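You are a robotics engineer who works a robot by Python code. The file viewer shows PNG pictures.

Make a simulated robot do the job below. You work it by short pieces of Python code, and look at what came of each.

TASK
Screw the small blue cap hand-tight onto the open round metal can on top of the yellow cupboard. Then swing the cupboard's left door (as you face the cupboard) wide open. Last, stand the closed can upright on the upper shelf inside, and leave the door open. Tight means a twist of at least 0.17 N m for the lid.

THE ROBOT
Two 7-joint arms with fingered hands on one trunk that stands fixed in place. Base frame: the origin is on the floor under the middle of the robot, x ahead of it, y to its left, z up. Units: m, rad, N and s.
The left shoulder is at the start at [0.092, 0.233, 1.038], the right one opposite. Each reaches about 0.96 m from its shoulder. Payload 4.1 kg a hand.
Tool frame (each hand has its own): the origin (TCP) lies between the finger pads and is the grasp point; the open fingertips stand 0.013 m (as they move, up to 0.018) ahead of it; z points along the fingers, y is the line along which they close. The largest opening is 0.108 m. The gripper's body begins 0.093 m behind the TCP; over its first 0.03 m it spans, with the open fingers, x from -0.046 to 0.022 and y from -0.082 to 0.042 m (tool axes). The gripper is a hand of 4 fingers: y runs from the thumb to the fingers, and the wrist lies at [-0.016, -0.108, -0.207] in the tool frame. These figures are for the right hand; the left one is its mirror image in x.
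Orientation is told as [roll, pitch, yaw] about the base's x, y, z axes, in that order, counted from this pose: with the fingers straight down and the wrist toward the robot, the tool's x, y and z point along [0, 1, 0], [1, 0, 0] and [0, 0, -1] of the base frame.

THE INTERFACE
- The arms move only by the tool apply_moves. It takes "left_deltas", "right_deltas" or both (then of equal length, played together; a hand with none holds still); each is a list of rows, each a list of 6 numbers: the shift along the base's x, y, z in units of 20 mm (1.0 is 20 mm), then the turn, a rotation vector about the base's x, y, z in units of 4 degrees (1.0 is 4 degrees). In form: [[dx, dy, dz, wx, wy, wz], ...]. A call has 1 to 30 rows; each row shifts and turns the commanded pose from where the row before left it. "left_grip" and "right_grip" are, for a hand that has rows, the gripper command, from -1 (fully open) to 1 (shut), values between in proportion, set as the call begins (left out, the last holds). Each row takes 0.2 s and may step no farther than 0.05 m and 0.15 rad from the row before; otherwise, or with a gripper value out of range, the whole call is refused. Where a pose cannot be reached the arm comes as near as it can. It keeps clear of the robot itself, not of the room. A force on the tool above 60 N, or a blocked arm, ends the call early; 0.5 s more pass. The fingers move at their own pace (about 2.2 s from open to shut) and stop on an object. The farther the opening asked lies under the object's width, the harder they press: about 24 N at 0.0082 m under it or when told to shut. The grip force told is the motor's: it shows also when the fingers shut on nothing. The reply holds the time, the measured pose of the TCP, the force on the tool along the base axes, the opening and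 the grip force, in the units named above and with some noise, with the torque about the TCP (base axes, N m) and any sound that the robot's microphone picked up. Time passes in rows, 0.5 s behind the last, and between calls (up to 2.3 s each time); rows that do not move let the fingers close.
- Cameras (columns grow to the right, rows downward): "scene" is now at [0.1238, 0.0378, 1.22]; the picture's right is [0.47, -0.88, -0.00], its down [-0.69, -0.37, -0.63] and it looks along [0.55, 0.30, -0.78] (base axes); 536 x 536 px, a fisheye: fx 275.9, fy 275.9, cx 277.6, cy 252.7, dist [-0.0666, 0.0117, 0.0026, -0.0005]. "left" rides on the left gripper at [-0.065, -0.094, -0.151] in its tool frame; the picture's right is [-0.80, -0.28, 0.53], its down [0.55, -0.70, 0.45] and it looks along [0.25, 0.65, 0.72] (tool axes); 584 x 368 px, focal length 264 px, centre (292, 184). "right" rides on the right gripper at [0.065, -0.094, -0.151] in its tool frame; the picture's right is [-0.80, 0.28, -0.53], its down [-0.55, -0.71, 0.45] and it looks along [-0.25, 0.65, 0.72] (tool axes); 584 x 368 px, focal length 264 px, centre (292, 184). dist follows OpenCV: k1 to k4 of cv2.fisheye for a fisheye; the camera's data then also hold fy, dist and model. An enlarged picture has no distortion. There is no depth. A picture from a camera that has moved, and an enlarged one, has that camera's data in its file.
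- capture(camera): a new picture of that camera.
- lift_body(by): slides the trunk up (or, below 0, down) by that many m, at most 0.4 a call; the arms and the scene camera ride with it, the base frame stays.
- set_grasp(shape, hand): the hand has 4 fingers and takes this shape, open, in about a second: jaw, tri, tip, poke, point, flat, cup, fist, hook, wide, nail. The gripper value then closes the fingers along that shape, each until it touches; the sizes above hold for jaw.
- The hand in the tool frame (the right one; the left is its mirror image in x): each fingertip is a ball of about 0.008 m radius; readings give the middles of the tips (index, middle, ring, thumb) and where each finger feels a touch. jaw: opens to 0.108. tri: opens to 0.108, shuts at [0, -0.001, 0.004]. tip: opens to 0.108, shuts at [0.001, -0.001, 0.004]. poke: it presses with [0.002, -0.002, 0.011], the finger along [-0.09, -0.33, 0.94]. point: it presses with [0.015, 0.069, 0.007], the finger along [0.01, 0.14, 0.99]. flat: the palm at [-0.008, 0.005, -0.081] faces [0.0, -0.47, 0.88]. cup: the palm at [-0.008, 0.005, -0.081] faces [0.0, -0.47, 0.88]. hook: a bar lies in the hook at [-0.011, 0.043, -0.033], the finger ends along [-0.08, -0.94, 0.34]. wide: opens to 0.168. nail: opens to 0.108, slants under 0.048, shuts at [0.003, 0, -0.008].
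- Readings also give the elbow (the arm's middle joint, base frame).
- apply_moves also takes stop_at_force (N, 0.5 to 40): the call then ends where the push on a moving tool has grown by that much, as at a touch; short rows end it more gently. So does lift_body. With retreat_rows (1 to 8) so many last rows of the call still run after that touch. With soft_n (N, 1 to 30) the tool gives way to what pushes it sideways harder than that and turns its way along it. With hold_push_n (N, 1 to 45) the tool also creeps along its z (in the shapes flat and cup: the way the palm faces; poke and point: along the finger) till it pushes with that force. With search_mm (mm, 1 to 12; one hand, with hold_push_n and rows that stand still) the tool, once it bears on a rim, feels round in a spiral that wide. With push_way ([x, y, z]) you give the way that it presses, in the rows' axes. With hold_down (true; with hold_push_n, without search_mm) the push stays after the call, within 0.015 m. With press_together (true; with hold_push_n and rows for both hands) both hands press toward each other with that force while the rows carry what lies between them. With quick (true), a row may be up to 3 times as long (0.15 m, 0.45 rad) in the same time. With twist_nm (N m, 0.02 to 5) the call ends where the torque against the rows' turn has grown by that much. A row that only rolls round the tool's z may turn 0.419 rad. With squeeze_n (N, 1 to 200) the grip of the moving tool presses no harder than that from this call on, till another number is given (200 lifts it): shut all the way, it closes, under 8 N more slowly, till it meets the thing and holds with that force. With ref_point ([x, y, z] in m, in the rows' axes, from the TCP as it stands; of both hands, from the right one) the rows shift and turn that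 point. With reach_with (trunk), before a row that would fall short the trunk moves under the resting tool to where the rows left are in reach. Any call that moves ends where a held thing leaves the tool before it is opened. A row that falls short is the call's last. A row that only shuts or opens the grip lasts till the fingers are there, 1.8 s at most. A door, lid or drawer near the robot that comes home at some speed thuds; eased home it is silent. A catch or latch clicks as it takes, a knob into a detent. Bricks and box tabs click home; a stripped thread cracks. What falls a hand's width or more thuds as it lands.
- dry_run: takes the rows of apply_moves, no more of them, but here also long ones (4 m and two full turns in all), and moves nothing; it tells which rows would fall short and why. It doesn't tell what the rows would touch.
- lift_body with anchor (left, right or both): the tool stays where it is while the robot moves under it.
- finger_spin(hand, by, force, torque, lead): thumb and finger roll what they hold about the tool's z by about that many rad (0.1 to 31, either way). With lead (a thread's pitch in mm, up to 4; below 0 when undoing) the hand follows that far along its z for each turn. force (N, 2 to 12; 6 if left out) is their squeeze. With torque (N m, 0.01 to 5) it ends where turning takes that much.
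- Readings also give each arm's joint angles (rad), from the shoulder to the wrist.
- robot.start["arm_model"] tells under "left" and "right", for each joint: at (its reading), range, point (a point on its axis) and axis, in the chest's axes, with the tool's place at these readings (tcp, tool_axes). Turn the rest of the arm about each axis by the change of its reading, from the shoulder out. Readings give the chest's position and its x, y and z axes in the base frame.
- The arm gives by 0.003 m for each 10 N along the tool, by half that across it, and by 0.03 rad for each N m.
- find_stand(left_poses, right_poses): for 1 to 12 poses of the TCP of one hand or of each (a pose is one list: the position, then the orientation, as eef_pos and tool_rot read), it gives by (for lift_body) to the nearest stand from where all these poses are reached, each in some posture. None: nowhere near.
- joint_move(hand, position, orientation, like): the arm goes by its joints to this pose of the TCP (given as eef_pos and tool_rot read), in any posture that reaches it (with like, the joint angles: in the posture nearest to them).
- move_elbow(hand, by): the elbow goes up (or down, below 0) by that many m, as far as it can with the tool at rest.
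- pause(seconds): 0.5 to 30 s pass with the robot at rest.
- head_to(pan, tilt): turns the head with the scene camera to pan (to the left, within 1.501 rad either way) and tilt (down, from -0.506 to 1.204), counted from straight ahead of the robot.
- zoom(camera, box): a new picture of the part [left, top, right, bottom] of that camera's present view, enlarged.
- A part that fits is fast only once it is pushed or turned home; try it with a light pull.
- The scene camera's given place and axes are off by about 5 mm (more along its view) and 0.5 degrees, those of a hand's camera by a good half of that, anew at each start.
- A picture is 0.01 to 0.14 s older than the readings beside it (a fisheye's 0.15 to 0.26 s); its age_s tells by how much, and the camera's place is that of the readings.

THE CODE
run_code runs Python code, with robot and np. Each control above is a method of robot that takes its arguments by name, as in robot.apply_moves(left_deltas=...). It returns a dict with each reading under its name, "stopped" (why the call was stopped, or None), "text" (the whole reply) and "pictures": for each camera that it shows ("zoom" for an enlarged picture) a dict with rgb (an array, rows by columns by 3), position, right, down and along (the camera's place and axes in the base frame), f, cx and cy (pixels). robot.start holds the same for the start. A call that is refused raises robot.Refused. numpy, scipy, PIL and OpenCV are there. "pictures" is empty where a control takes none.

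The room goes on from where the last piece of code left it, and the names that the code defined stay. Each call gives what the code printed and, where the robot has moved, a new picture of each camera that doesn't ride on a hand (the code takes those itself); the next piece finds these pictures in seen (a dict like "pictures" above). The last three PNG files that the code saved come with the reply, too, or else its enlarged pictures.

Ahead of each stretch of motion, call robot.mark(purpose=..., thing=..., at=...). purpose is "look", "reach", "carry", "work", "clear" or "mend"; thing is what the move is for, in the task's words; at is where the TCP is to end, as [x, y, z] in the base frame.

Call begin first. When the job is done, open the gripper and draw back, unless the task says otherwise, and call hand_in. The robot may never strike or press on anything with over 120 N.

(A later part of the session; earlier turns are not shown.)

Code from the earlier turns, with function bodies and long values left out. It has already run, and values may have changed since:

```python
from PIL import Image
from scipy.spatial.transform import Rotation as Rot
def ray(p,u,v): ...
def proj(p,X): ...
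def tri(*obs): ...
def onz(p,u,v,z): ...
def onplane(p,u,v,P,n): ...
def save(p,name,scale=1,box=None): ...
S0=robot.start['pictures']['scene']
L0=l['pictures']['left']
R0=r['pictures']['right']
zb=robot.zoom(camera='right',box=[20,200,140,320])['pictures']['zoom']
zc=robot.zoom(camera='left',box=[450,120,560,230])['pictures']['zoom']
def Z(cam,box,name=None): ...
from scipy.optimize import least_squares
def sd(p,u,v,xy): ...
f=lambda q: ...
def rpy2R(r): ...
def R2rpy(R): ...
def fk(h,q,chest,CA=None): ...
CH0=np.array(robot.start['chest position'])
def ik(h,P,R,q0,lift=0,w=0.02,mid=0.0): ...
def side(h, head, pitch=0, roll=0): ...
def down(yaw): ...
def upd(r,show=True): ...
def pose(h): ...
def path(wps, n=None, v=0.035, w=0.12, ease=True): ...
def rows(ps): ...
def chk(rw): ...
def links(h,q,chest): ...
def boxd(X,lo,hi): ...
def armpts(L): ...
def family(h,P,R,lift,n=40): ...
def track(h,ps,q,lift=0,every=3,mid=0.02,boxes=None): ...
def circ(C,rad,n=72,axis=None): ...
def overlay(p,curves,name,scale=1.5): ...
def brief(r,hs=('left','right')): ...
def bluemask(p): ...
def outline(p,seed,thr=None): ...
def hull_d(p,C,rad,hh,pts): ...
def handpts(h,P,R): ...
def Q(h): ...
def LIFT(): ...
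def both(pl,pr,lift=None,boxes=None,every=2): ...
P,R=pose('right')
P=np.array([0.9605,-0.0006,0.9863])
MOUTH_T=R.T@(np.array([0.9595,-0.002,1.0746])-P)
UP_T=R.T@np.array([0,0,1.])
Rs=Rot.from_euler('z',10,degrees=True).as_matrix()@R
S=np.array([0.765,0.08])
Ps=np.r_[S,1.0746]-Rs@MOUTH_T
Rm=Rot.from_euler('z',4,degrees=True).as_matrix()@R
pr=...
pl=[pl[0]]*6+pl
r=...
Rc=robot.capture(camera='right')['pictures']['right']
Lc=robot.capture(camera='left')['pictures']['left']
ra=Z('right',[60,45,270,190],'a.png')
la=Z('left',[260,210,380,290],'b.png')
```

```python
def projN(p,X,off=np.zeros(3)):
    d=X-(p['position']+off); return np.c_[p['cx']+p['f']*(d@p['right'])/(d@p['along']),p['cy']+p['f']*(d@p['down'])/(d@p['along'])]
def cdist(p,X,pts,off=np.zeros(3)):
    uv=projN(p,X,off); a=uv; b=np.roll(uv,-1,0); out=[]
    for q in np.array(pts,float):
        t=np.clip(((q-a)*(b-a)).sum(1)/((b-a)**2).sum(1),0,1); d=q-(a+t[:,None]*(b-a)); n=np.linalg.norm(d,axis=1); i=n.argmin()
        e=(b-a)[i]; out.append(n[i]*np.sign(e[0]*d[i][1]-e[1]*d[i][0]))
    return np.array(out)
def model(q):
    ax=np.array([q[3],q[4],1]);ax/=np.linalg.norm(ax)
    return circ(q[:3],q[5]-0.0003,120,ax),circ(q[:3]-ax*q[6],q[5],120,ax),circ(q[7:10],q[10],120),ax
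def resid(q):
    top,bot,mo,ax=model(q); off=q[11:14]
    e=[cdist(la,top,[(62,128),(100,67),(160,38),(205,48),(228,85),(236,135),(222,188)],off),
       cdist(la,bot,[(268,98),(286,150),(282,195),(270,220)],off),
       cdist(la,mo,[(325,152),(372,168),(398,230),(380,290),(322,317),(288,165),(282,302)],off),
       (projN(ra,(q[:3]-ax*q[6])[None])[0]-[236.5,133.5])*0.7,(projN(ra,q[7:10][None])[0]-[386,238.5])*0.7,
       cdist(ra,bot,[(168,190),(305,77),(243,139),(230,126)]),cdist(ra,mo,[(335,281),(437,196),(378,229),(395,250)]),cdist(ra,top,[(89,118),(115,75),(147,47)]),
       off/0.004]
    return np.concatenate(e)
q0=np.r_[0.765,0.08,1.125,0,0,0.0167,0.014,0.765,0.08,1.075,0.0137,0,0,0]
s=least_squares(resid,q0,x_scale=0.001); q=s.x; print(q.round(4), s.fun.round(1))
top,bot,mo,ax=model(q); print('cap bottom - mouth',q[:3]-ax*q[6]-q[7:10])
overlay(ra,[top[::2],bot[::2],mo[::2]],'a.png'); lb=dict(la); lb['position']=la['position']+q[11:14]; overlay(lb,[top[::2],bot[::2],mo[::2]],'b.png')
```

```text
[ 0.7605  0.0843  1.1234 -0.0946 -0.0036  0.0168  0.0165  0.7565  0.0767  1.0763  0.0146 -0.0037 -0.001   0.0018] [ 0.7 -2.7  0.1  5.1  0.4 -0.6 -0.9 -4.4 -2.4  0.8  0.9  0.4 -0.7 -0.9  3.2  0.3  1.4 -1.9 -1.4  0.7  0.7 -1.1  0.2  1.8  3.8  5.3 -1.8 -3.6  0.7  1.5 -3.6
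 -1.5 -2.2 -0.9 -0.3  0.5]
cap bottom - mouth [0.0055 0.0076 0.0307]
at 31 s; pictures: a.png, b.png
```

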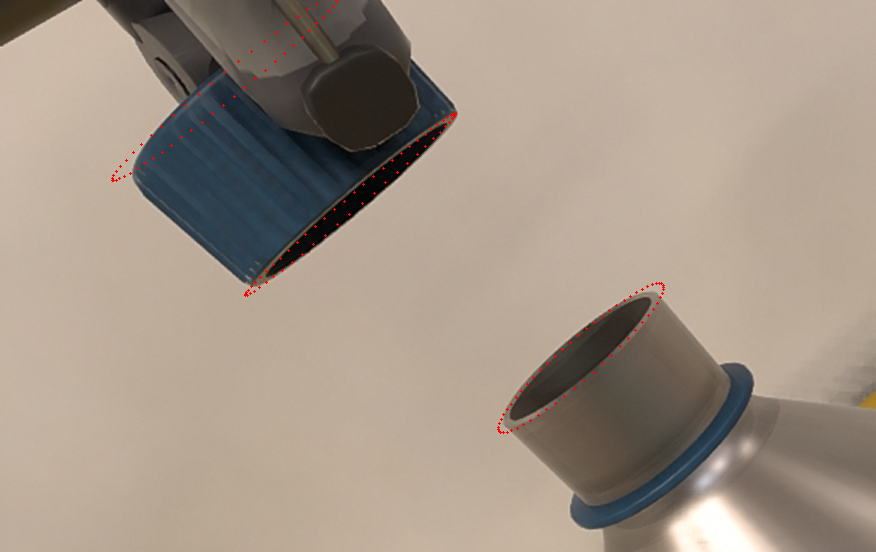

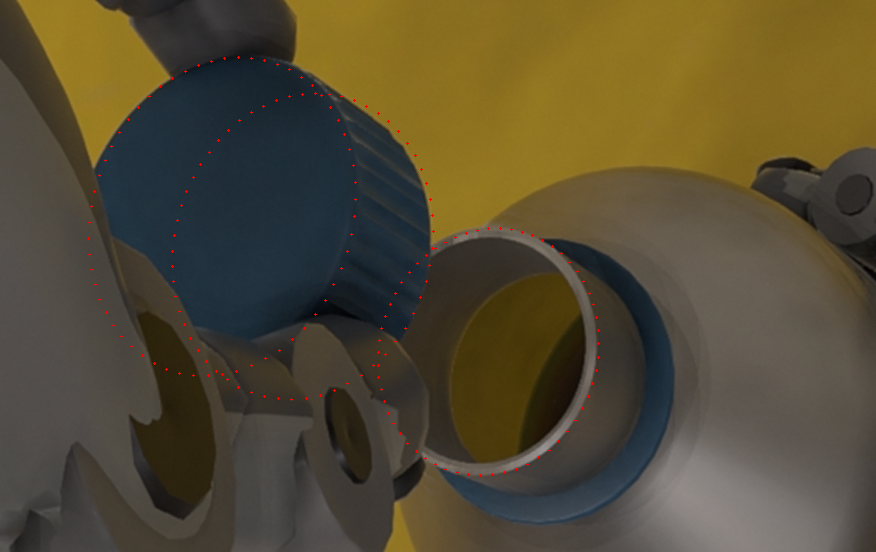

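```python
from scipy.spatial import ConvexHull
def hdist(p,X,pts,off=np.zeros(3)):
    eq=ConvexHull(projN(p,X,off)).equations; return (np.array(pts,float)@eq[:,:2].T+eq[:,2]).max(1)
def model(q):
    ax=np.array([q[3],q[4],1]);ax/=np.linalg.norm(ax)
    return circ(q[:3],q[5]-0.0007,120,ax),circ(q[:3]-ax*q[6],q[5],120,ax),circ(q[7:10],q[10],120),ax
def resid(q):
    top,bot,mo,ax=model(q); off=q[11:14]; offr=q[14:17]
    cap=np.vstack([top,bot,circ(q[:3]-ax*0.001,q[5],120,ax)]); neck=np.vstack([mo,mo-[0,0,0.017]])
    e=[hdist(la,cap,[(63,122),(100,67),(160,38),(205,48),(240,72),(268,98),(286,150),(282,195),(270,220)],off),
       cdist(la,top,[(228,85),(236,135),(222,188)],off)*0.5,
       cdist(la,mo,[(325,152),(372,168),(398,230),(380,290),(322,317),(288,165),(282,302)],off),
       (projN(ra,(q[:3]-ax*q[6])[None],offr)[0]-[236.5,133.5]),(projN(ra,q[7:10][None],offr)[0]-[386,238.5]),
       hdist(ra,cap,[(166,190),(305,77),(243,140),(128,158),(100,132),(290,58),(89,115),(115,75)],offr),cdist(ra,bot,[(228,125)],offr),
       hdist(ra,neck,[(335,280),(437,195),(358,305),(460,222),(378,222)],offr),cdist(ra,mo,[(395,250)],offr),
       off/0.005,offr/0.005]
    return np.concatenate(e)
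q0=np.r_[0.765,0.08,1.125,0,0,0.0167,0.014,0.765,0.08,1.075,0.0137,0,0,0,0,0,0]
s=least_squares(resid,q0,x_scale=0.001,loss='soft_l1'); q=s.x; print(q.round(4), s.fun.round(1))
top,bot,mo,ax=model(q); print('cap bottom - mouth',q[:3]-ax*q[6]-q[7:10])
def sh(p,o): d=dict(p); d['position']=p['position']+o; return d
overlay(sh(ra,q[14:17]),[top[::2],bot[::2],mo[::2]],'a.png'); overlay(sh(la,q[11:14]),[top[::2],bot[::2],mo[::2]],'b.png')
print(ra['position'],la['position'])
```

```text
[ 0.7666  0.0843  1.1238  0.0515 -0.0143  0.0172  0.0156  0.7631  0.0777  1.0755  0.0145  0.0034  0.0007 -0.0009 -0.0034 -0.0007  0.0009] [-0.5  0.2  0.5 -1.3  1.1 -0.3 -1.9  0.1 -0.8 -1.1  0.5  2.7  0.1 -0.2  0.1  4.1  0.3  0.6 -2.7 -0.3 -0.4  0.2 -0.2 -0.2  0.4  0.5  0.1 -0.1  1.8  0.1  0.2
  0.   0.8 -0.4 -0.5 -1.3  7.1  2.1  0.7  0.1 -0.2 -0.7 -0.1  0.2]
cap bottom - mouth [0.0027 0.0069 0.0328]
[0.6149 0.0588 1.0994] [ 0.6985 -0.0162  1.2743]
at 31 s; pictures: a.png, b.png
```

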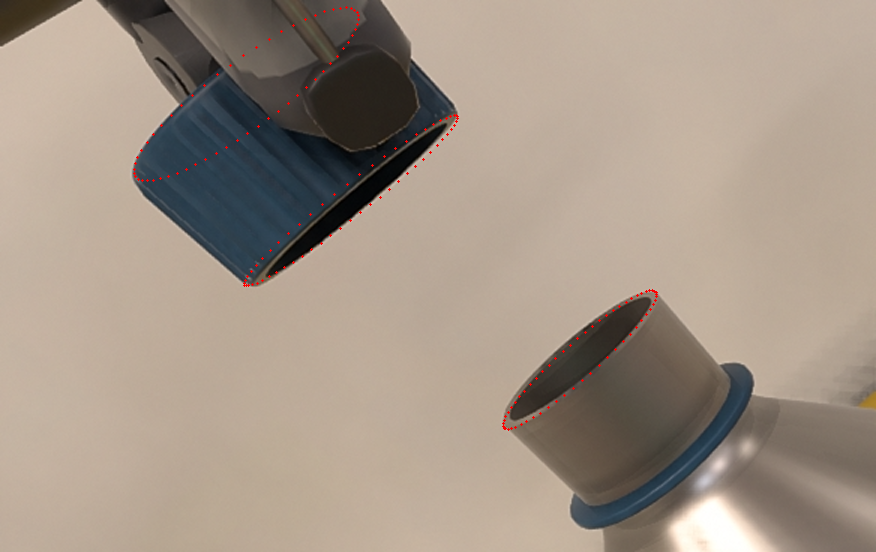

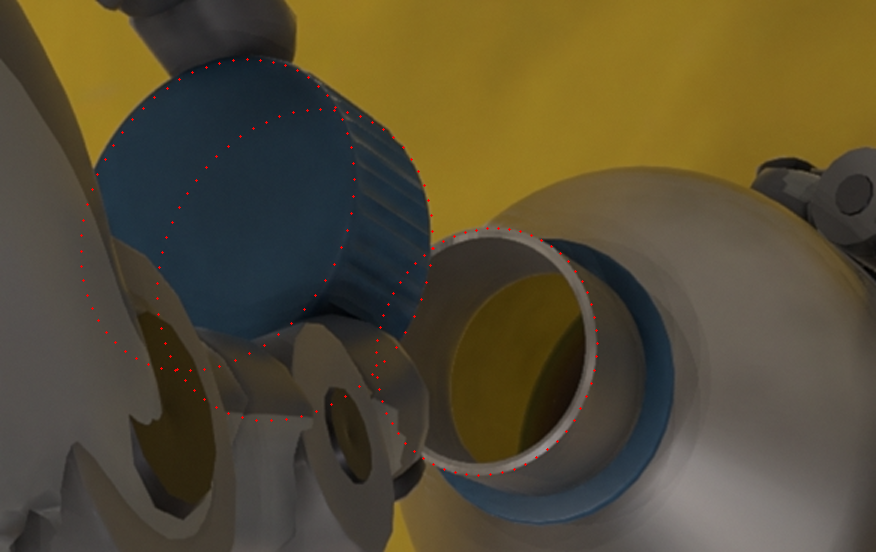

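```python
robot.mark(purpose='carry',thing='small blue cap',at=[0.762,0.071,1.085])
dl=np.array([-0.003,-0.0069,-0.026])
fr=[0.25,0.35,0.25,0.15]; fl=[0.45,0.35,0.15,0.05]
rl=[[dl[0]*b/0.02,dl[1]*b/0.02,dl[2]*a/0.02,0,-2.5*b/4,0] for a,b in zip(fr,fl)]
rr=[[0,0,-0.0015/4/0.02,0,0,0]]*4
r=upd(robot.apply_moves(left_deltas=rl,right_deltas=rr),False); brief(r)
ra=Z('right',[125,85,265,190],'a.png')
la=Z('left',[260,205,380,290],'b.png')
sa=Z('scene',[378,65,412,100],'c.png')
```

```text
t 32.2 stopped: None
left {'eef_pos': [0.7614, 0.0698, 1.0995], 'tool_rot': [-0.008, -0.048, 0.351], 'force': [0.8, 0.5, -0.9], 'wrist_torque': [0.03, 0.01, -0.02], 'opening': 0.0284, 'grip_force': 5.6, 'shape': 'tip', 'fingertips': [[0.0001, 0.0205, 0.0043], [0.0088, -0.0032, -0.0625], [0.0269, -0.0053, -0.0693], [0.001, -0.0244, 0.003]], 'touch': [[0.0023, 0.015, 0.0043], None, None, [0.0017, -0.018, 0.0034]], 'joint angles': [1.904, 0.644, -1.147, 0.967, -1.976, 1.635, -2.136], 'elbow': [0.4343, 0.2882, 1.2026], "joints allow a turn about the tool's z of": [0.698, -0.873]}
right {'eef_pos': [0.765, 0.0814, 0.9879], 'tool_rot': [1.226, 0.004, -0.751], 'force': [1.2, 0.1, 0.1], 'wrist_torque': [0.03, 0.0, -0.03], 'opening': 0.0591, 'grip_force': 21.5, 'shape': 'jaw', 'fingertips': [[0.0096, 0.0382, 0.0047], [-0.0095, 0.0411, 0.004], [-0.0273, 0.0401, -0.0007], [-0.0039, -0.0401, 0.003]], 'touch': [[0.0078, 0.0351, -0.0002], [-0.0084, 0.0347, 0.0041], [-0.0265, 0.0348, 0.0001], [-0.0042, -0.0341, 0.003]], 'joint angles': [1.208, 0.433, -1.03, 1.749, 0.056, -1.381, 2.641], 'elbow': [0.4527, -0.2964, 0.9215], "joints allow a turn about the tool's z of": [1.745, -1.571]}
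{'trunk travel left (down, up)': [-0.523, 0.417], 'chest position': [0.0064, -0.0003, 1.0146], 'head pan, tilt': [0.489, 0.89]}
at 32 s; pictures: scene, a.png, b.png, c.png
```

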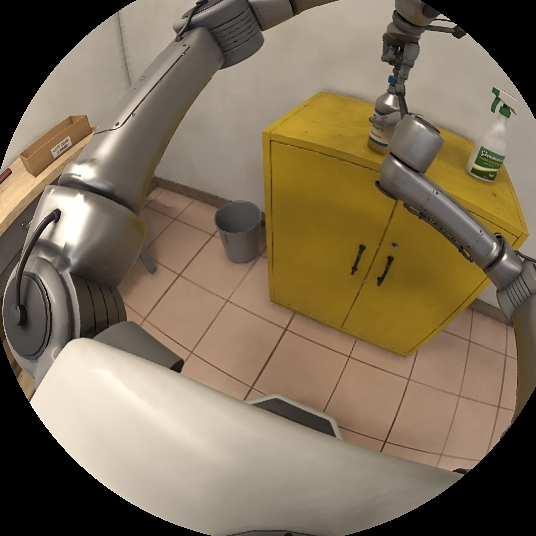

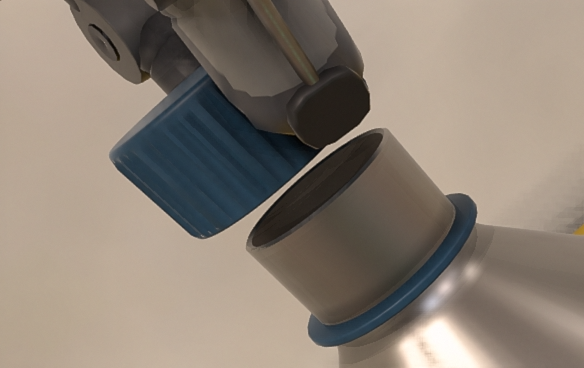

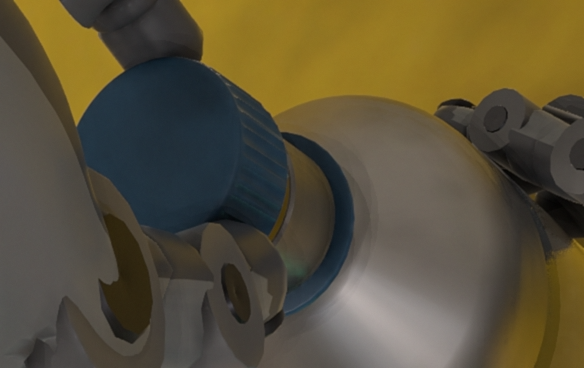

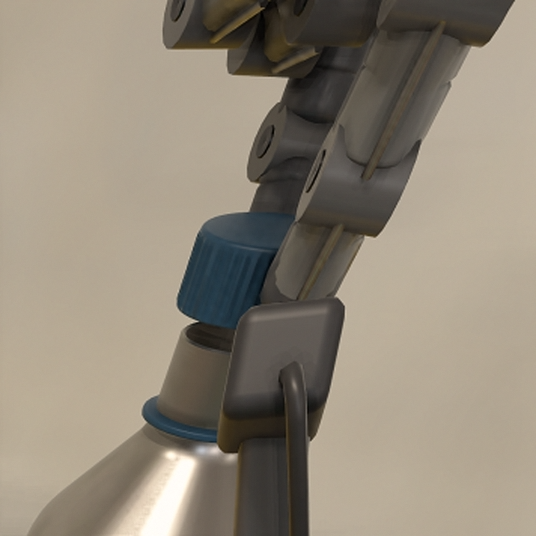

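```python
qprev=q.copy()
def torus(C,Rr,rr): return np.vstack([circ(np.array(C)+[0,0,rr*np.sin(a)],Rr-rr+rr*np.cos(a),90) for a in np.linspace(-np.pi/2,np.pi/2,7)])
def resid(q):
    top,bot,mo,ax=model(q); off=q[11:14]; offr=q[14:17]
    cap=np.vstack([top,bot,circ(q[:3]-ax*0.001,q[5],120,ax)]); neck=np.vstack([mo,mo-[0,0,0.017]]); ring=torus(q[7:10]-[0,0,q[17]],q[18],0.0015)
    e=[hdist(la,cap,[(78,128),(110,83),(170,58),(215,68),(262,103),(286,150),(287,195),(270,235)],off),
       cdist(la,top,[(238,110),(243,150),(225,205)],off)*0.5,
       cdist(la,mo,[(292,195),(287,220),(275,243)],off),hdist(la,ring,[(310,140),(340,170),(354,220),(340,275),(300,310)],off),
       hdist(ra,cap,[(110,155),(135,126),(170,95),(203,67),(150,197),(198,238),(215,234),(260,203),(300,168),(320,149)],offr),
       hdist(ra,neck,[(247,247),(385,129),(310,168),(280,285),(420,168)],offr),cdist(ra,mo,[(335,203)],offr)*0.5,
       hdist(ra,ring,[(308,330),(325,347),(400,310),(477,212),(465,195)],offr),
       off/0.005,offr/0.005,(q[[5,6,10]]-qprev[[5,6,10]])/0.0002]
    return np.concatenate(e)
q0=np.r_[qprev,0.018,0.0175]; q0[:3]+=[-0.003,-0.007,-0.026]; q0[3]=0
s=least_squares(resid,q0,x_scale=0.001,loss='soft_l1'); q=s.x; print(q.round(4), s.fun.round(1))
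top,bot,mo,ax=model(q); print('cap bottom - mouth',q[:3]-ax*q[6]-q[7:10])
rg=circ(q[7:10]-[0,0,q[17]],q[18])
overlay(sh(ra,q[14:17]),[top[::2],bot[::2],mo[::2],rg],'a.png'); overlay(sh(la,q[11:14]),[top[::2],bot[::2],mo[::2],rg],'b.png')
```

```text
[ 0.7629  0.0766  1.0983 -0.0324 -0.018   0.0175  0.0155  0.7631  0.0764  1.0761  0.0144  0.003   0.0017 -0.0017 -0.003  -0.0017  0.0017  0.017   0.0174] [ 0.1  0.7 -1.3  0.6  0.2 -1.6  0.3 -0.4  0.6  1.5  1.7 -1.1  0.   0.4  0.8 -1.3  0.1  2.5 -0.7  0.2  0.2 -0.1 -0.1 -0.3 -0.1  2.1  0.8 -0.8 -1.2 -0.7  0.
  5.4 -0.1  0.   3.   0.6 -0.5 -0.2  2.  -1.7  0.6  0.3 -0.3 -0.6 -0.3  0.3  1.1 -0.4 -0.4]
cap bottom - mouth [0.0004 0.0005 0.0067]
at 32 s; pictures: a.png, b.png
```

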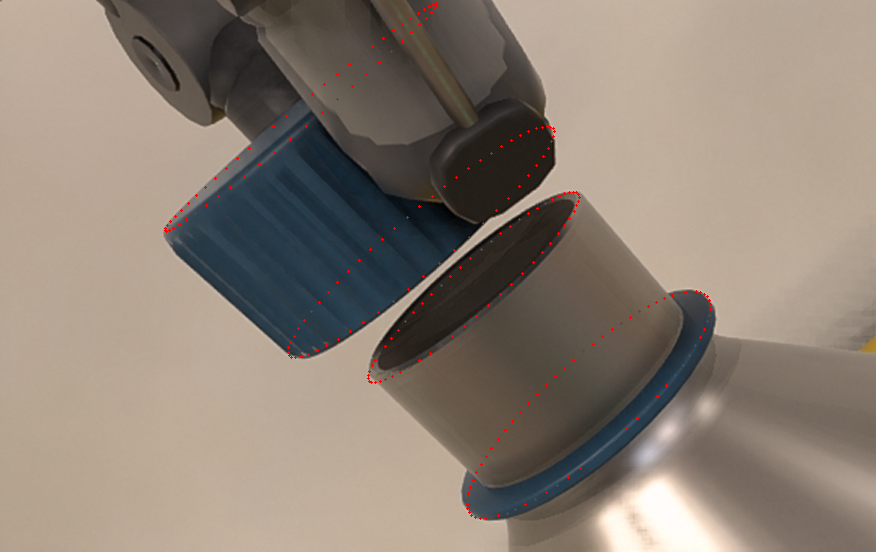

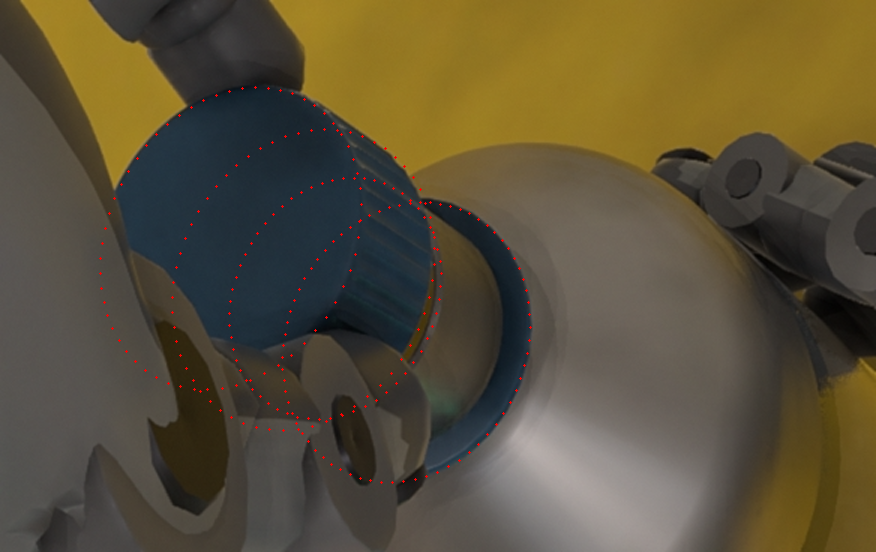

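```python
rl=[[0,-0.012,-0.12,0,0.22,0],[0,-0.012,-0.12,0,0.22,0]]+[[0,0,-0.1,0,0,0]]*9
r=upd(robot.apply_moves(left_deltas=rl,stop_at_force=3),False); brief(r)
ra=Z('right',[125,85,265,190],'a.png')
la=Z('left',[260,205,380,290],'b.png')
```

```text
t 34.7 stopped: stopped in row 10 (left hand): the force on the tool changed by as much as was asked; the commanded pose now lies on the row's line, as far along as the tool got
left {'eef_pos': [0.7618, 0.0704, 1.0828], 'tool_rot': [0.001, -0.024, 0.349], 'force': [0.2, 0.2, 2.1], 'wrist_torque': [0.0, -0.07, 0.01], 'opening': 0.028, 'grip_force': 8.3, 'shape': 'tip', 'fingertips': [[-0.0012, 0.0201, 0.0047], [0.0087, -0.0032, -0.0631], [0.0275, -0.004, -0.0714], [0.0015, -0.0222, 0.0031]], 'touch': [[0.0009, 0.0142, 0.0041], None, None, [0.0019, -0.0168, 0.0018]], 'joint angles': [1.883, 0.641, -1.15, 0.97, -1.967, 1.634, -2.131], 'elbow': [0.4393, 0.2885, 1.192], "joints allow a turn about the tool's z of": [0.698, -0.873]}
right {'eef_pos': [0.7642, 0.0805, 0.9879], 'tool_rot': [1.223, 0.005, -0.753], 'force': [-1.2, -1.7, -2.4], 'wrist_torque': [-0.03, 0.04, -0.01], 'opening': 0.0588, 'grip_force': 21.7, 'shape': 'jaw', 'fingertips': [[0.0096, 0.0382, 0.0047], [-0.0092, 0.0397, 0.0034], [-0.0273, 0.0401, -0.0007], [-0.0039, -0.0401, 0.003]], 'touch': [[0.0083, 0.0339, -0.0006], [-0.0089, 0.0355, 0.0037], [-0.0261, 0.0348, -0.0002], [-0.0042, -0.034, 0.002]], 'joint angles': [1.21, 0.433, -1.028, 1.749, 0.058, -1.382, 2.639], 'elbow': [0.4533, -0.2939, 0.9186]}
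{'trunk travel left (down, up)': [-0.523, 0.417], 'chest position': [0.0065, -0.0003, 1.0146], 'head pan, tilt': [0.489, 0.89], 'stopped in row 10 (left hand)': "the force on the tool changed by as much as was asked; the commanded pose now lies on the row's line, as far along as the tool got"}
at 35 s; pictures: scene, a.png, b.png
```

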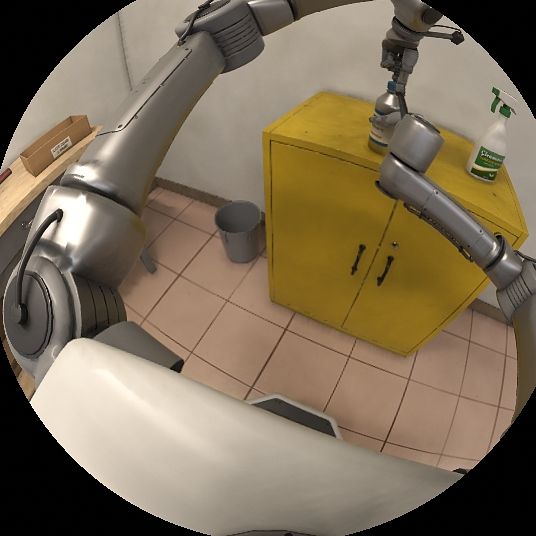

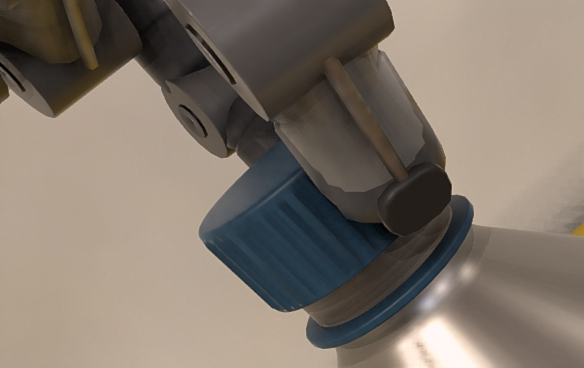

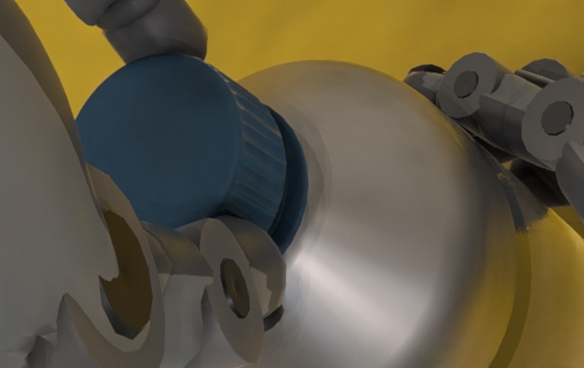

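```python
robot.mark(purpose='work',thing='small blue cap',at=[0.762,0.071,1.08])
ra0=ra
r=upd(robot.finger_spin(hand='left',by=3.14,force=8,torque=0.26,lead=3.0),True)
ra=Z('right',[125,85,265,190],'a.png')
la=Z('left',[260,205,380,290],'b.png')
Rc=robot.capture(camera='right')['pictures']['right']; save(Rc,'c.png',1.5)
```

```text
time_s: 73.5
left_eef_pos: [0.761, 0.0733, 1.0796]
left_tool_rot: [0.018, -0.023, 0.007]
left_force: [-0.8, 0.0, -0.5]
left_mean force: [-0.18, -0.43, -0.14]
left_wrist_torque: [-0.01, -0.01, 0.01]
left_opening: 0.0399
left_grip_force: 0.0
left_shape: tip
left_fingertips: [[-0.0002, 0.0277, 0.0035], [0.0092, -0.0043, -0.0522], [0.0274, -0.0084, -0.0602], [0.0019, -0.029, 0.0027]]
left_joint angles: [1.854, 0.728, -1.178, 1.038, -1.812, 1.449, -2.429]
left_elbow: [0.4356, 0.323, 1.1894]
right_eef_pos: [0.764, 0.0804, 0.9886]
right_tool_rot: [1.223, 0.004, -0.751]
right_force: [0.0, -0.1, -2.0]
right_mean force: [0.17, 0.14, -2.13]
right_wrist_torque: [-0.03, 0.06, -0.01]
right_opening: 0.0587
right_grip_force: 22.0
right_shape: jaw
right_fingertips: [[0.0077, 0.0374, 0.0041], [-0.0089, 0.0414, 0.0041], [-0.0273, 0.0401, -0.0007], [-0.0039, -0.0401, 0.003]]
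right_touch: [[0.0079, 0.0352, -0.001], [-0.0089, 0.0349, 0.0051], [-0.0271, 0.0348, 0.0012], [-0.0038, -0.0346, 0.0026]]
right_joint angles: [1.208, 0.433, -1.026, 1.751, 0.058, -1.382, 2.635]
right_elbow: [0.4536, -0.2976, 0.9194]
trunk travel left (down, up): [-0.523, 0.417]
chest position: [0.0065, -0.0002, 1.0146]
chest axes: [[1.0, 0.0, -0.0053], [0.0, 1.0, -0.0004], [0.0053, 0.0004, 1.0]]
head pan, tilt: [0.489, 0.89]
fingers rolled: 3.142
strokes: 4
at 73 s; pictures: scene, a.png, b.png, c.png
```

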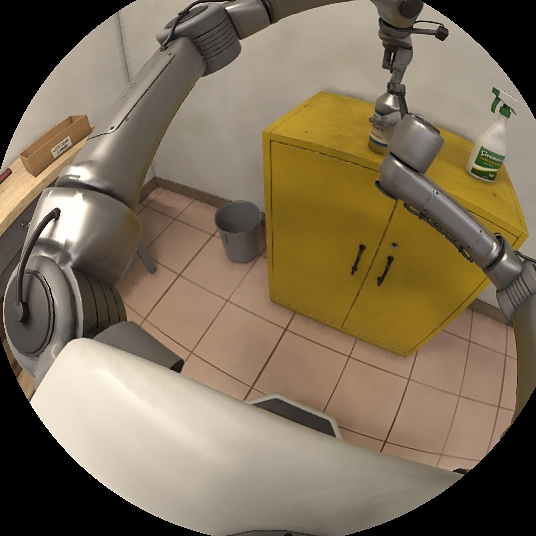

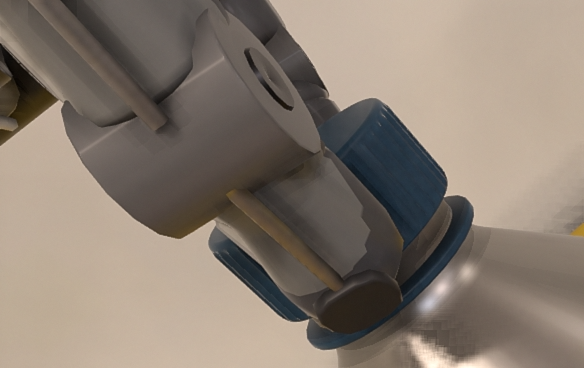

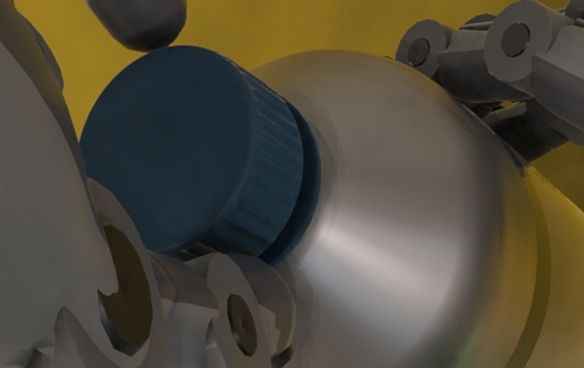

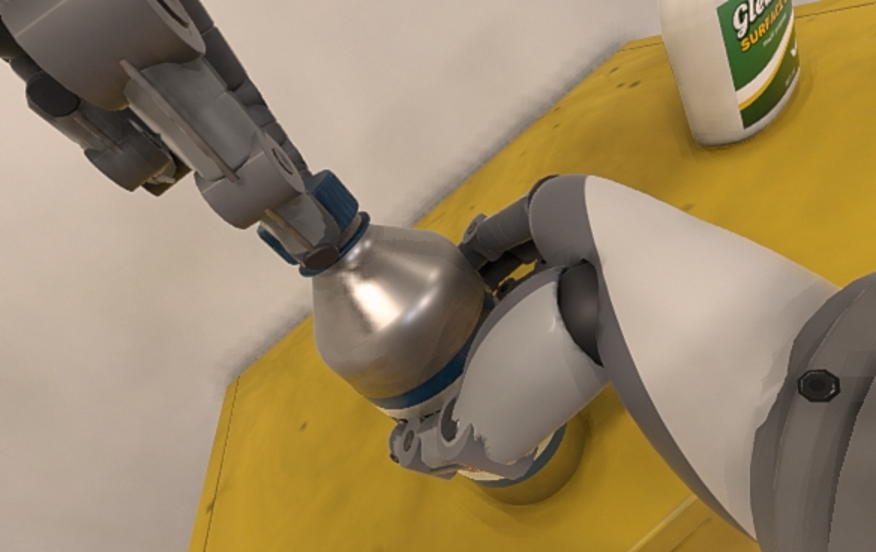

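```python
ra1=ra
lab0=Z('right',[230,240,400,345])
r=upd(robot.finger_spin(hand='left',by=6.3,force=8,torque=0.26,lead=3.0),True)
ra=Z('right',[125,85,265,190],'a.png')
la=Z('left',[260,205,380,290],'b.png')
Rc=robot.capture(camera='right')['pictures']['right']; save(Rc,'c.png',1.5)
```

```text
time_s: 139.4
left_eef_pos: [0.7606, 0.075, 1.0773]
left_tool_rot: [0.029, -0.033, -0.118]
left_force: [-0.2, 0.4, -0.4]
left_mean force: [-0.06, 0.33, 0.06]
left_wrist_torque: [0.0, 0.01, 0.0]
left_opening: 0.042
left_grip_force: 0.1
left_shape: tip
left_fingertips: [[-0.0002, 0.0277, 0.0035], [0.0101, -0.0038, -0.0517], [0.0275, -0.0069, -0.06], [0.0032, -0.0284, 0.0033]]
left_joint angles: [1.857, 0.763, -1.225, 1.061, -1.728, 1.363, -2.546]
left_elbow: [0.4303, 0.3366, 1.1923]
right_eef_pos: [0.7641, 0.0805, 0.9887]
right_tool_rot: [1.224, 0.003, -0.752]
right_force: [-0.3, 0.7, -1.0]
right_mean force: [-0.08, 0.2, -1.18]
right_wrist_torque: [-0.01, 0.04, -0.06]
right_opening: 0.0561
right_grip_force: 22.0
right_shape: jaw
right_fingertips: [[0.0085, 0.0363, 0.0049], [-0.0083, 0.0398, 0.0044], [-0.0262, 0.0403, -0.0006], [-0.0037, -0.0372, 0.0022]]
right_touch: [[0.0092, 0.0319, 0.0022], [-0.0096, 0.0343, 0.0027], [-0.0263, 0.0364, 0.0015], [-0.004, -0.0324, 0.0017]]
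right_joint angles: [1.206, 0.431, -1.025, 1.751, 0.056, -1.382, 2.635]
right_elbow: [0.453, -0.291, 0.9199]
trunk travel left (down, up): [-0.523, 0.417]
chest position: [0.0065, -0.0001, 1.0146]
chest axes: [[1.0, 0.0, -0.0053], [0.0, 1.0, -0.0005], [0.0053, 0.0005, 1.0]]
head pan, tilt: [0.489, 0.89]
fingers rolled: 2.74
strokes: 6
stopped: the twist at the wrist rose to the torque asked for
at 139 s; pictures: scene, a.png, b.png, c.png
```

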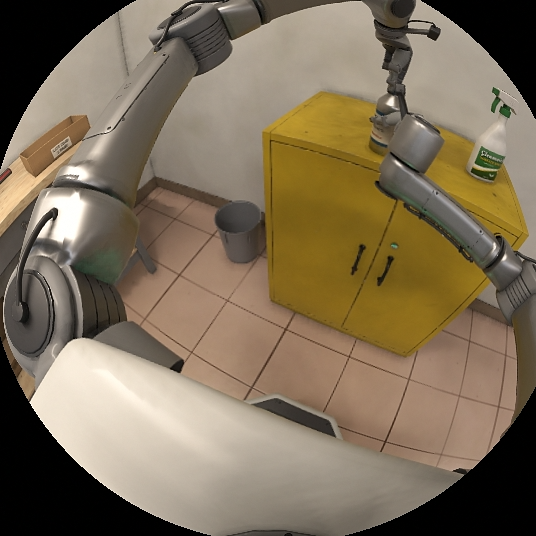

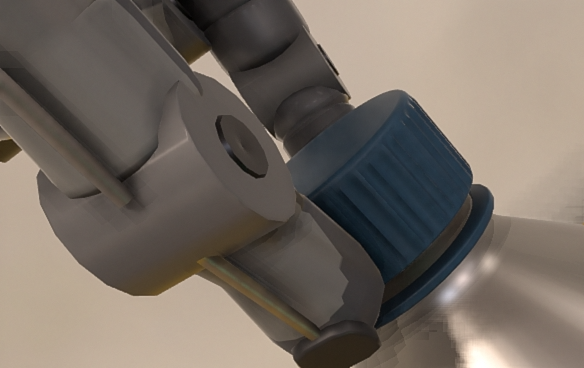

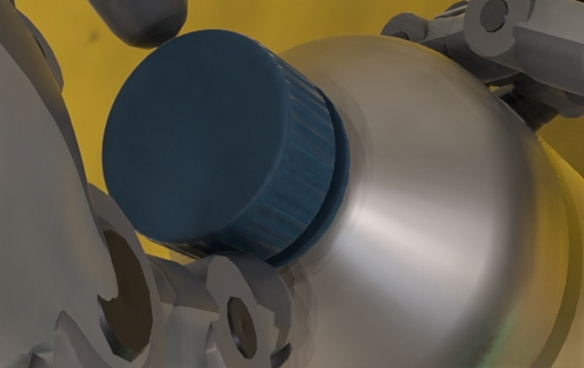

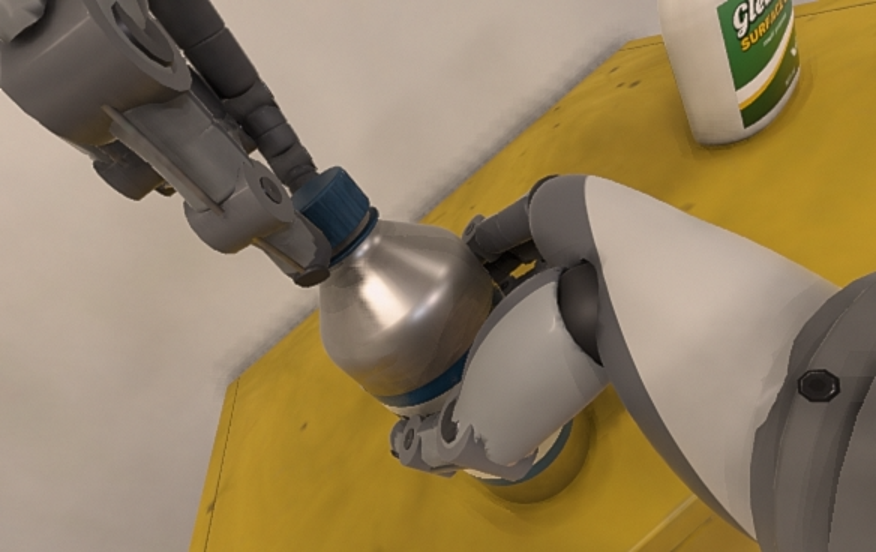

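```python
lab1=Z('right',[230,240,400,345])
Image.fromarray(np.vstack([lab0['rgb'],lab1['rgb']])).save('a.png')
Image.fromarray(np.vstack([ra1['rgb'],ra['rgb']])).save('b.png')
sa=Z('scene',[362,70,422,160],'c.png')
```

```text
at 139 s; pictures: a.png, b.png, c.png
```

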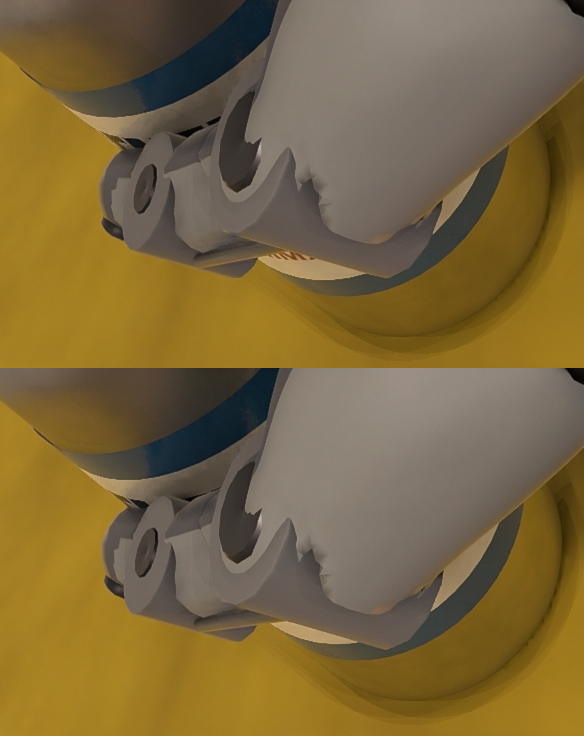

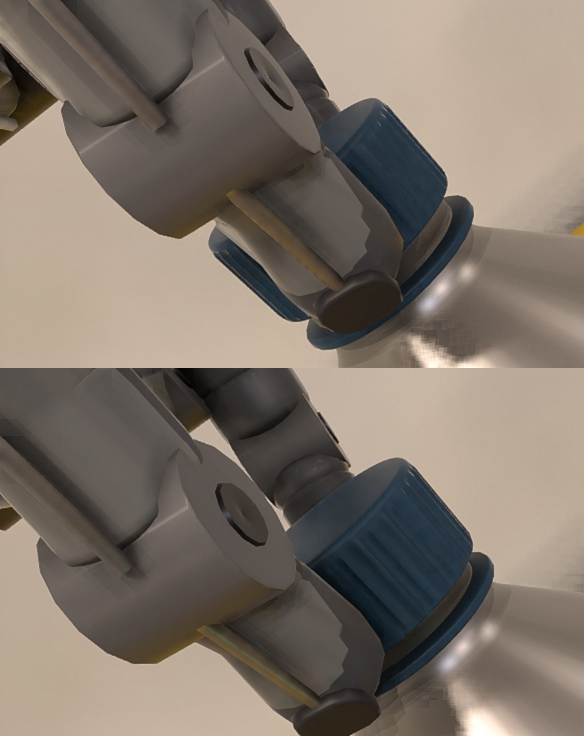

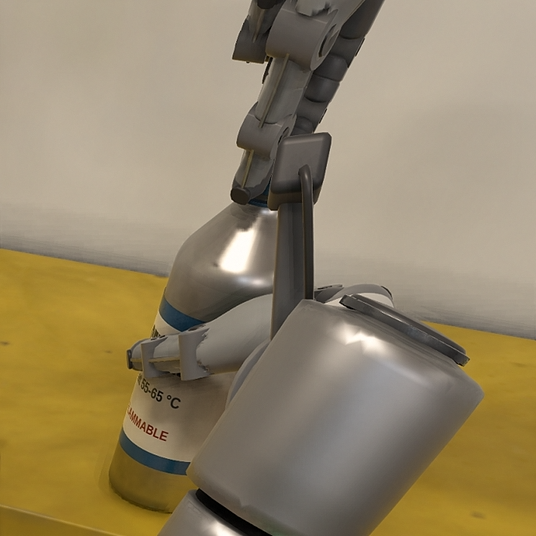

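```python
S1=robot.capture(camera='scene')['pictures']['scene']
sb=Z('scene',[335,230,410,300],'a.png')
sc=Z('scene',[245,115,305,175],'b.png')
sd_=Z('scene',[250,265,330,335],'c.png')
# handle outline in the plane y=0.046
for p,pts in((zb,[(183,135),(165,155),(150,177),(148,195),(160,201),(185,182)]),(zc,[(255,189),(275,210),(285,232),(286,252),(280,264),(262,253)])):
    print([onplane(p,u,v,[0,0.046,0],[0,1,0])[[0,2]].round(3).tolist() for u,v in pts])
print('bench leg',onz(S0,153,271,0),'bench corner',onz(S0,113,128,0.9),onz(S0,0,235,0.9),'bin',onz(S0,238,216,0.27))
```

```text
[[0.683, 0.62], [0.668, 0.616], [0.654, 0.604], [0.648, 0.573], [0.653, 0.536], [0.673, 0.52]]
[[0.676, 0.623], [0.657, 0.619], [0.647, 0.598], [0.645, 0.565], [0.65, 0.532], [0.669, 0.52]]
bench leg [0.5243 1.0811 0.    ] bench corner [0.5895 0.9835 0.9   ] [0.0214 0.9228 0.9   ] bin [0.9133 0.686  0.27  ]
at 139 s; pictures: a.png, b.png, c.png
```

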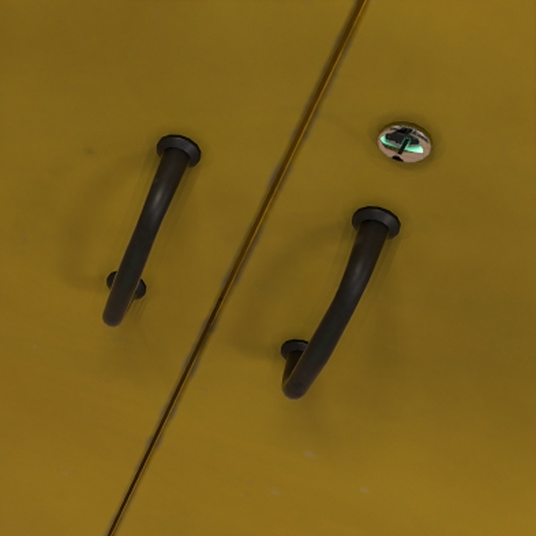

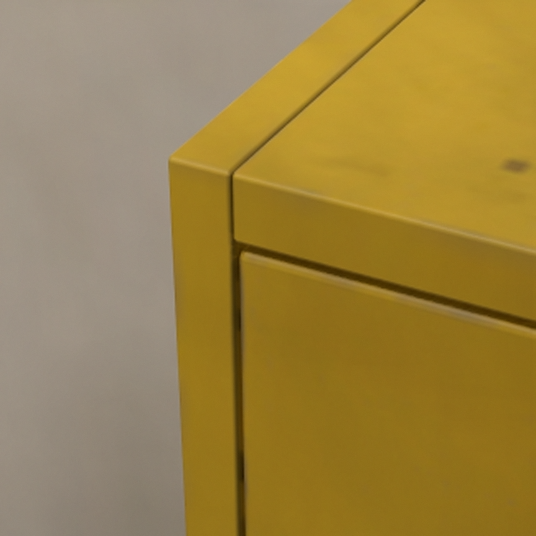

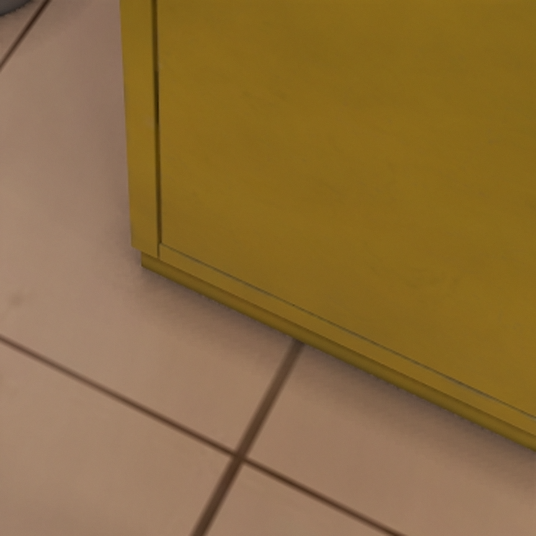

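```python
X0=[0.686,0,0];nx=[1,0,0]
for nm,p,u,v in(('corner',sc,169,160),('door TL',sc,241,253),('door BL',sd_,161,245),('Lh top',sb,178,150),('Lh bot',sb,126,286),('Rh top',sb,376,221),('seam',sb,268,200)): print(nm,onplane(p,u,v,X0,nx))
print('L0 corner',onplane(L0,331,196,X0,nx),'door TL',onplane(L0,343,196,X0,nx),'R0 corner',onplane(R0,273,308,X0,nx))
HG=np.array([0.686,0.338]); BAR0=np.array([0.6465,0.046]); ZB=0.565
def rot2(v,a): a=np.radians(a); return np.array([np.cos(a)*v[0]-np.sin(a)*v[1],np.sin(a)*v[0]+np.cos(a)*v[1]])
def doorpose(th,h0,h1,pitch,thmax=105,deep=0.010):
    b=HG+rot2(BAR0-HG,-th); R=side('left',h0+(h1-h0)*th/thmax,pitch)
    return np.r_[b,ZB]+deep*R[:,2],R
def doordist(X,th):
    d=rot2(np.array([0,-1.]),-th); n=np.array([-d[1],d[0]])  # n: toward inside
    loc=np.c_[(X[:,:2]-HG)@d,(X[:,:2]-HG)@n,X[:,2]]
    return boxd(loc,[0,0,0.05],[0.338,0.02,0.88]).min()
for lift in(0,-0.25):
  for pitch in(15,30):
    print('lift',lift,'pitch',pitch)
    P,R=pose('left')
    ap=path([(P,R),(P+[-0.01,0.02,0.06],R),(np.array([0.56,0.25,1.02]),side('left',-30,55,20)),(np.array([0.55,0.12,0.72]),side('left',-20,pitch+5)),doorpose(0,-15,-65,pitch)],n=28)
    q=track('left',ap,Q('left'),lift,every=7)
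    for th in range(0,106,5):
        P,R=doorpose(th,-15,-65,pitch); q,e,er,_=ik('left',P,R,q,lift,w=0.05,mid=0.02); L=links('left',q,CH0+[0,0,lift])
        if th%35==0: print('  th',th,P.round(2),q.round(2),round(e,3),round(er,2),'elb',L['elb'].round(2),'W5',L['W5'].round(2),'door',doordist(armpts(L),th).round(3))
```

```text
corner [0.686  0.3814 0.9023]
door TL [0.686  0.355  0.8771]
door BL [0.686  0.3573 0.0679]
Lh top [0.686  0.0537 0.6173]
Lh bot [0.686  0.0536 0.5058]
Rh top [ 0.686  -0.0386  0.6184]
seam [0.686  0.0076 0.6065]
L0 corner [0.686  0.3655 0.9019] door TL [0.686  0.347  0.8781] R0 corner [ 0.686  -0.347   0.8987]
lift 0 pitch 15
0 [0.761 0.075 1.077] [ 1.85  0.75 -1.24  1.04 -1.72  1.35 -2.56] 0.0 0.0 elb [0.43 0.33 1.19] W5 [0.68 0.15 1.31] [0.336, 0.292]
7 [0.673 0.168 1.11 ] [ 1.9   1.14 -1.27  1.54 -1.71  1.37 -2.12] 0.0 0.0 elb [0.35 0.45 1.22] W5 [0.57 0.23 1.33] [0.373, 0.428]
14 [0.555 0.234 0.956] [ 1.63  1.41 -1.31  2.45 -2.34  1.55 -0.54] 0.0001 0.001 elb [0.29 0.54 1.16] W5 [0.38 0.23 1.13] [0.315, 0.568]
21 [0.552 0.112 0.703] [ 1.57  0.33 -2.14  2.07 -2.69  2.01  0.91] 0.0 0.0 elb [0.48 0.22 1.02] W5 [0.35 0.02 0.78] [0.226, 0.468]
28 [0.656 0.043 0.562] [ 1.36  0.   -2.27  1.24 -2.67  1.65  0.87] 0.0 0.0 elb [0.44 0.13 0.9 ] W5 [ 0.46 -0.06  0.63] [0.2, 0.413]
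  th 0 [0.66 0.04 0.56] [ 1.37 -0.   -2.28  1.24 -2.66  1.65  0.88] 0.0 0.0 elb [0.44 0.13 0.91] W5 [ 0.46 -0.06  0.63] door 0.206
  th 35 [0.49 0.12 0.56] [ 1.33  0.   -2.57  1.82 -2.84  2.    1.25] 0.0 0.0 elb [0.44 0.14 0.89] W5 [0.27 0.07 0.61] door 0.094
  th 70 [0.4  0.27 0.56] [ 1.3   0.26 -2.57  2.15 -2.86  2.01  1.2 ] 0.043 0.49 elb [0.45 0.24 0.9 ] W5 [0.23 0.15 0.67] door 0.0
  th 105 [0.42 0.44 0.56] [ 1.22  0.52 -2.57  2.08 -2.86  2.01  1.1 ] 0.083 1.01 elb [0.44 0.34 0.91] W5 [0.26 0.22 0.65] door 0.046
lift 0 pitch 30
0 [0.761 0.075 1.077] [ 1.85  0.75 -1.24  1.04 -1.72  1.35 -2.56] 0.0 0.0 elb [0.43 0.33 1.19] W5 [0.68 0.15 1.31] [0.336, 0.292]
7 [0.672 0.168 1.11 ] [ 1.89  1.15 -1.27  1.55 -1.72  1.35 -2.11] 0.0 0.0 elb [0.35 0.46 1.22] W5 [0.57 0.24 1.33] [0.372, 0.431]
14 [0.555 0.233 0.955] [ 1.66  1.39 -1.32  2.41 -2.26  1.57 -0.6 ] 0.0 0.0 elb [0.29 0.54 1.16] W5 [0.39 0.22 1.14] [0.314, 0.56]
21 [0.552 0.112 0.702] [ 1.37  0.58 -1.76  2.15 -2.75  1.98  0.35] 0.0 0.0 elb [0.46 0.33 0.98] W5 [0.38 0.04 0.85] [0.227, 0.466]
28 [0.655 0.044 0.56 ] [ 1.33  0.18 -2.01  1.37 -2.7   1.61  0.51] 0.0 0.0 elb [0.45 0.19 0.91] W5 [ 0.48 -0.05  0.69] [0.189, 0.394]
  th 0 [0.65 0.04 0.56] [ 1.35  0.17 -2.03  1.36 -2.68  1.6   0.53] 0.0 0.0 elb [0.46 0.19 0.92] W5 [ 0.48 -0.05  0.69] door 0.195
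  th 35 [0.49 0.12 0.56] [ 1.4   0.14 -2.42  1.95 -2.82  1.84  0.98] 0.0 0.0 elb [0.46 0.18 0.93] W5 [0.29 0.06 0.66] door 0.1
  th 70 [0.4  0.27 0.56] [ 1.31  0.28 -2.57  2.21 -2.86  2.01  1.  ] 0.035 0.37 elb [0.45 0.25 0.91] W5 [0.22 0.16 0.69] door 0.0
  th 105 [0.42 0.44 0.56] [-0.32  1.29 -0.39  1.63 -2.86 -0.36 -1.15] 0.0 0.0 elb [0.02 0.6  0.9 ] W5 [0.28 0.6  0.69] door 0.142
lift -0.25 pitch 15
0 [0.761 0.075 1.077] [ 2.24  0.51 -1.23  0.23 -1.63  1.51 -3.  ] 0.0159 0.1 elb [0.38 0.2  1.05] W5 [0.63 0.17 1.27] [0.307, 0.304]
7 [0.673 0.168 1.11 ] [ 2.3   0.87 -1.34  0.71 -1.55  1.62 -2.63] 0.0002 0.001 elb [0.33 0.33 1.08] W5 [0.55 0.25 1.31] [0.373, 0.428]
14 [0.555 0.234 0.956] [ 2.22  1.48 -1.37  2.03 -1.82  1.53 -1.02] 0.0 0.0 elb [0.22 0.52 1.01] W5 [0.37 0.25 1.13] [0.315, 0.568]
21 [0.552 0.112 0.703] [ 1.94  0.75 -1.7   2.39 -2.37  2.    0.53] 0.0 0.0 elb [0.43 0.32 0.96] W5 [0.35 0.04 0.8 ] [0.257, 0.501]
28 [0.656 0.043 0.562] [ 1.87  0.29 -2.06  1.81 -2.43  1.76  0.79] 0.0 0.0 elb [0.46 0.17 0.88] W5 [ 0.46 -0.05  0.64] [0.199, 0.417]
  th 0 [0.66 0.04 0.56] [ 1.88  0.28 -2.08  1.81 -2.42  1.75  0.81] 0.0 0.0 elb [0.46 0.17 0.88] W5 [ 0.46 -0.05  0.64] door 0.206
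  th 35 [0.49 0.12 0.56] [ 1.95  0.11 -2.38  2.43 -2.5   2.    1.41] 0.0 0.0 elb [0.44 0.11 0.88] W5 [0.27 0.07 0.6 ] door 0.065
  th 70 [0.4  0.27 0.56] [ 1.84 -0.09 -2.57  2.51 -2.23  2.01  1.81] 0.075 0.47 elb [0.43 0.06 0.81] W5 [0.22 0.12 0.57] door 0.116
  th 105 [0.42 0.44 0.56] [ 1.71  0.8  -2.57  2.51 -2.86  2.01  1.  ] 0.109 0.96 elb [0.44 0.39 0.86] W5 [0.3  0.23 0.6 ] door 0.0
lift -0.25 pitch 30
0 [0.761 0.075 1.077] [ 2.24  0.51 -1.23  0.23 -1.63  1.51 -3.  ] 0.0159 0.1 elb [0.38 0.2  1.05] W5 [0.63 0.17 1.27] [0.307, 0.304]
7 [0.672 0.168 1.11 ] [ 2.29  0.89 -1.33  0.73 -1.55  1.6  -2.61] 0.0002 0.001 elb [0.33 0.34 1.08] W5 [0.55 0.25 1.31] [0.372, 0.431]
14 [0.555 0.233 0.955] [ 2.23  1.45 -1.37  1.98 -1.78  1.58 -1.07] 0.0 0.0 elb [0.23 0.52 1.01] W5 [0.38 0.25 1.14] [0.314, 0.56]
21 [0.552 0.112 0.702] [ 2.01  0.82 -1.66  2.3  -2.13  1.82  0.29] 0.0 0.0 elb [0.41 0.34 0.98] W5 [0.38 0.04 0.85] [0.266, 0.468]
28 [0.655 0.044 0.56 ] [ 1.88  0.4  -1.96  1.81 -2.29  1.64  0.5 ] 0.0 0.0 elb [0.46 0.21 0.9 ] W5 [ 0.48 -0.05  0.69] [0.189, 0.395]
  th 0 [0.65 0.04 0.56] [ 1.89  0.39 -1.97  1.81 -2.28  1.63  0.51] 0.0 0.0 elb [0.46 0.21 0.9 ] W5 [ 0.48 -0.05  0.69] door 0.195
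  th 35 [0.49 0.12 0.56] [ 1.99  0.36 -2.2   2.48 -2.48  1.81  0.99] 0.0 0.0 elb [0.45 0.19 0.93] W5 [0.29 0.06 0.66] door 0.106
  th 70 [0.4  0.27 0.56] [ 1.81  0.03 -2.57  2.51 -2.35  2.01  1.48] 0.076 0.43 elb [0.45 0.1  0.82] W5 [0.23 0.13 0.57] door 0.099
  th 105 [0.42 0.44 0.56] [ 1.69  2.22 -2.26  2.11 -2.8  -0.28 -0.83] 0.0 0.0 elb [-0.01  0.59  0.87] W5 [0.27 0.59 0.7 ] door 0.142
at 139 s; pictures: none, as the robot has not moved
```

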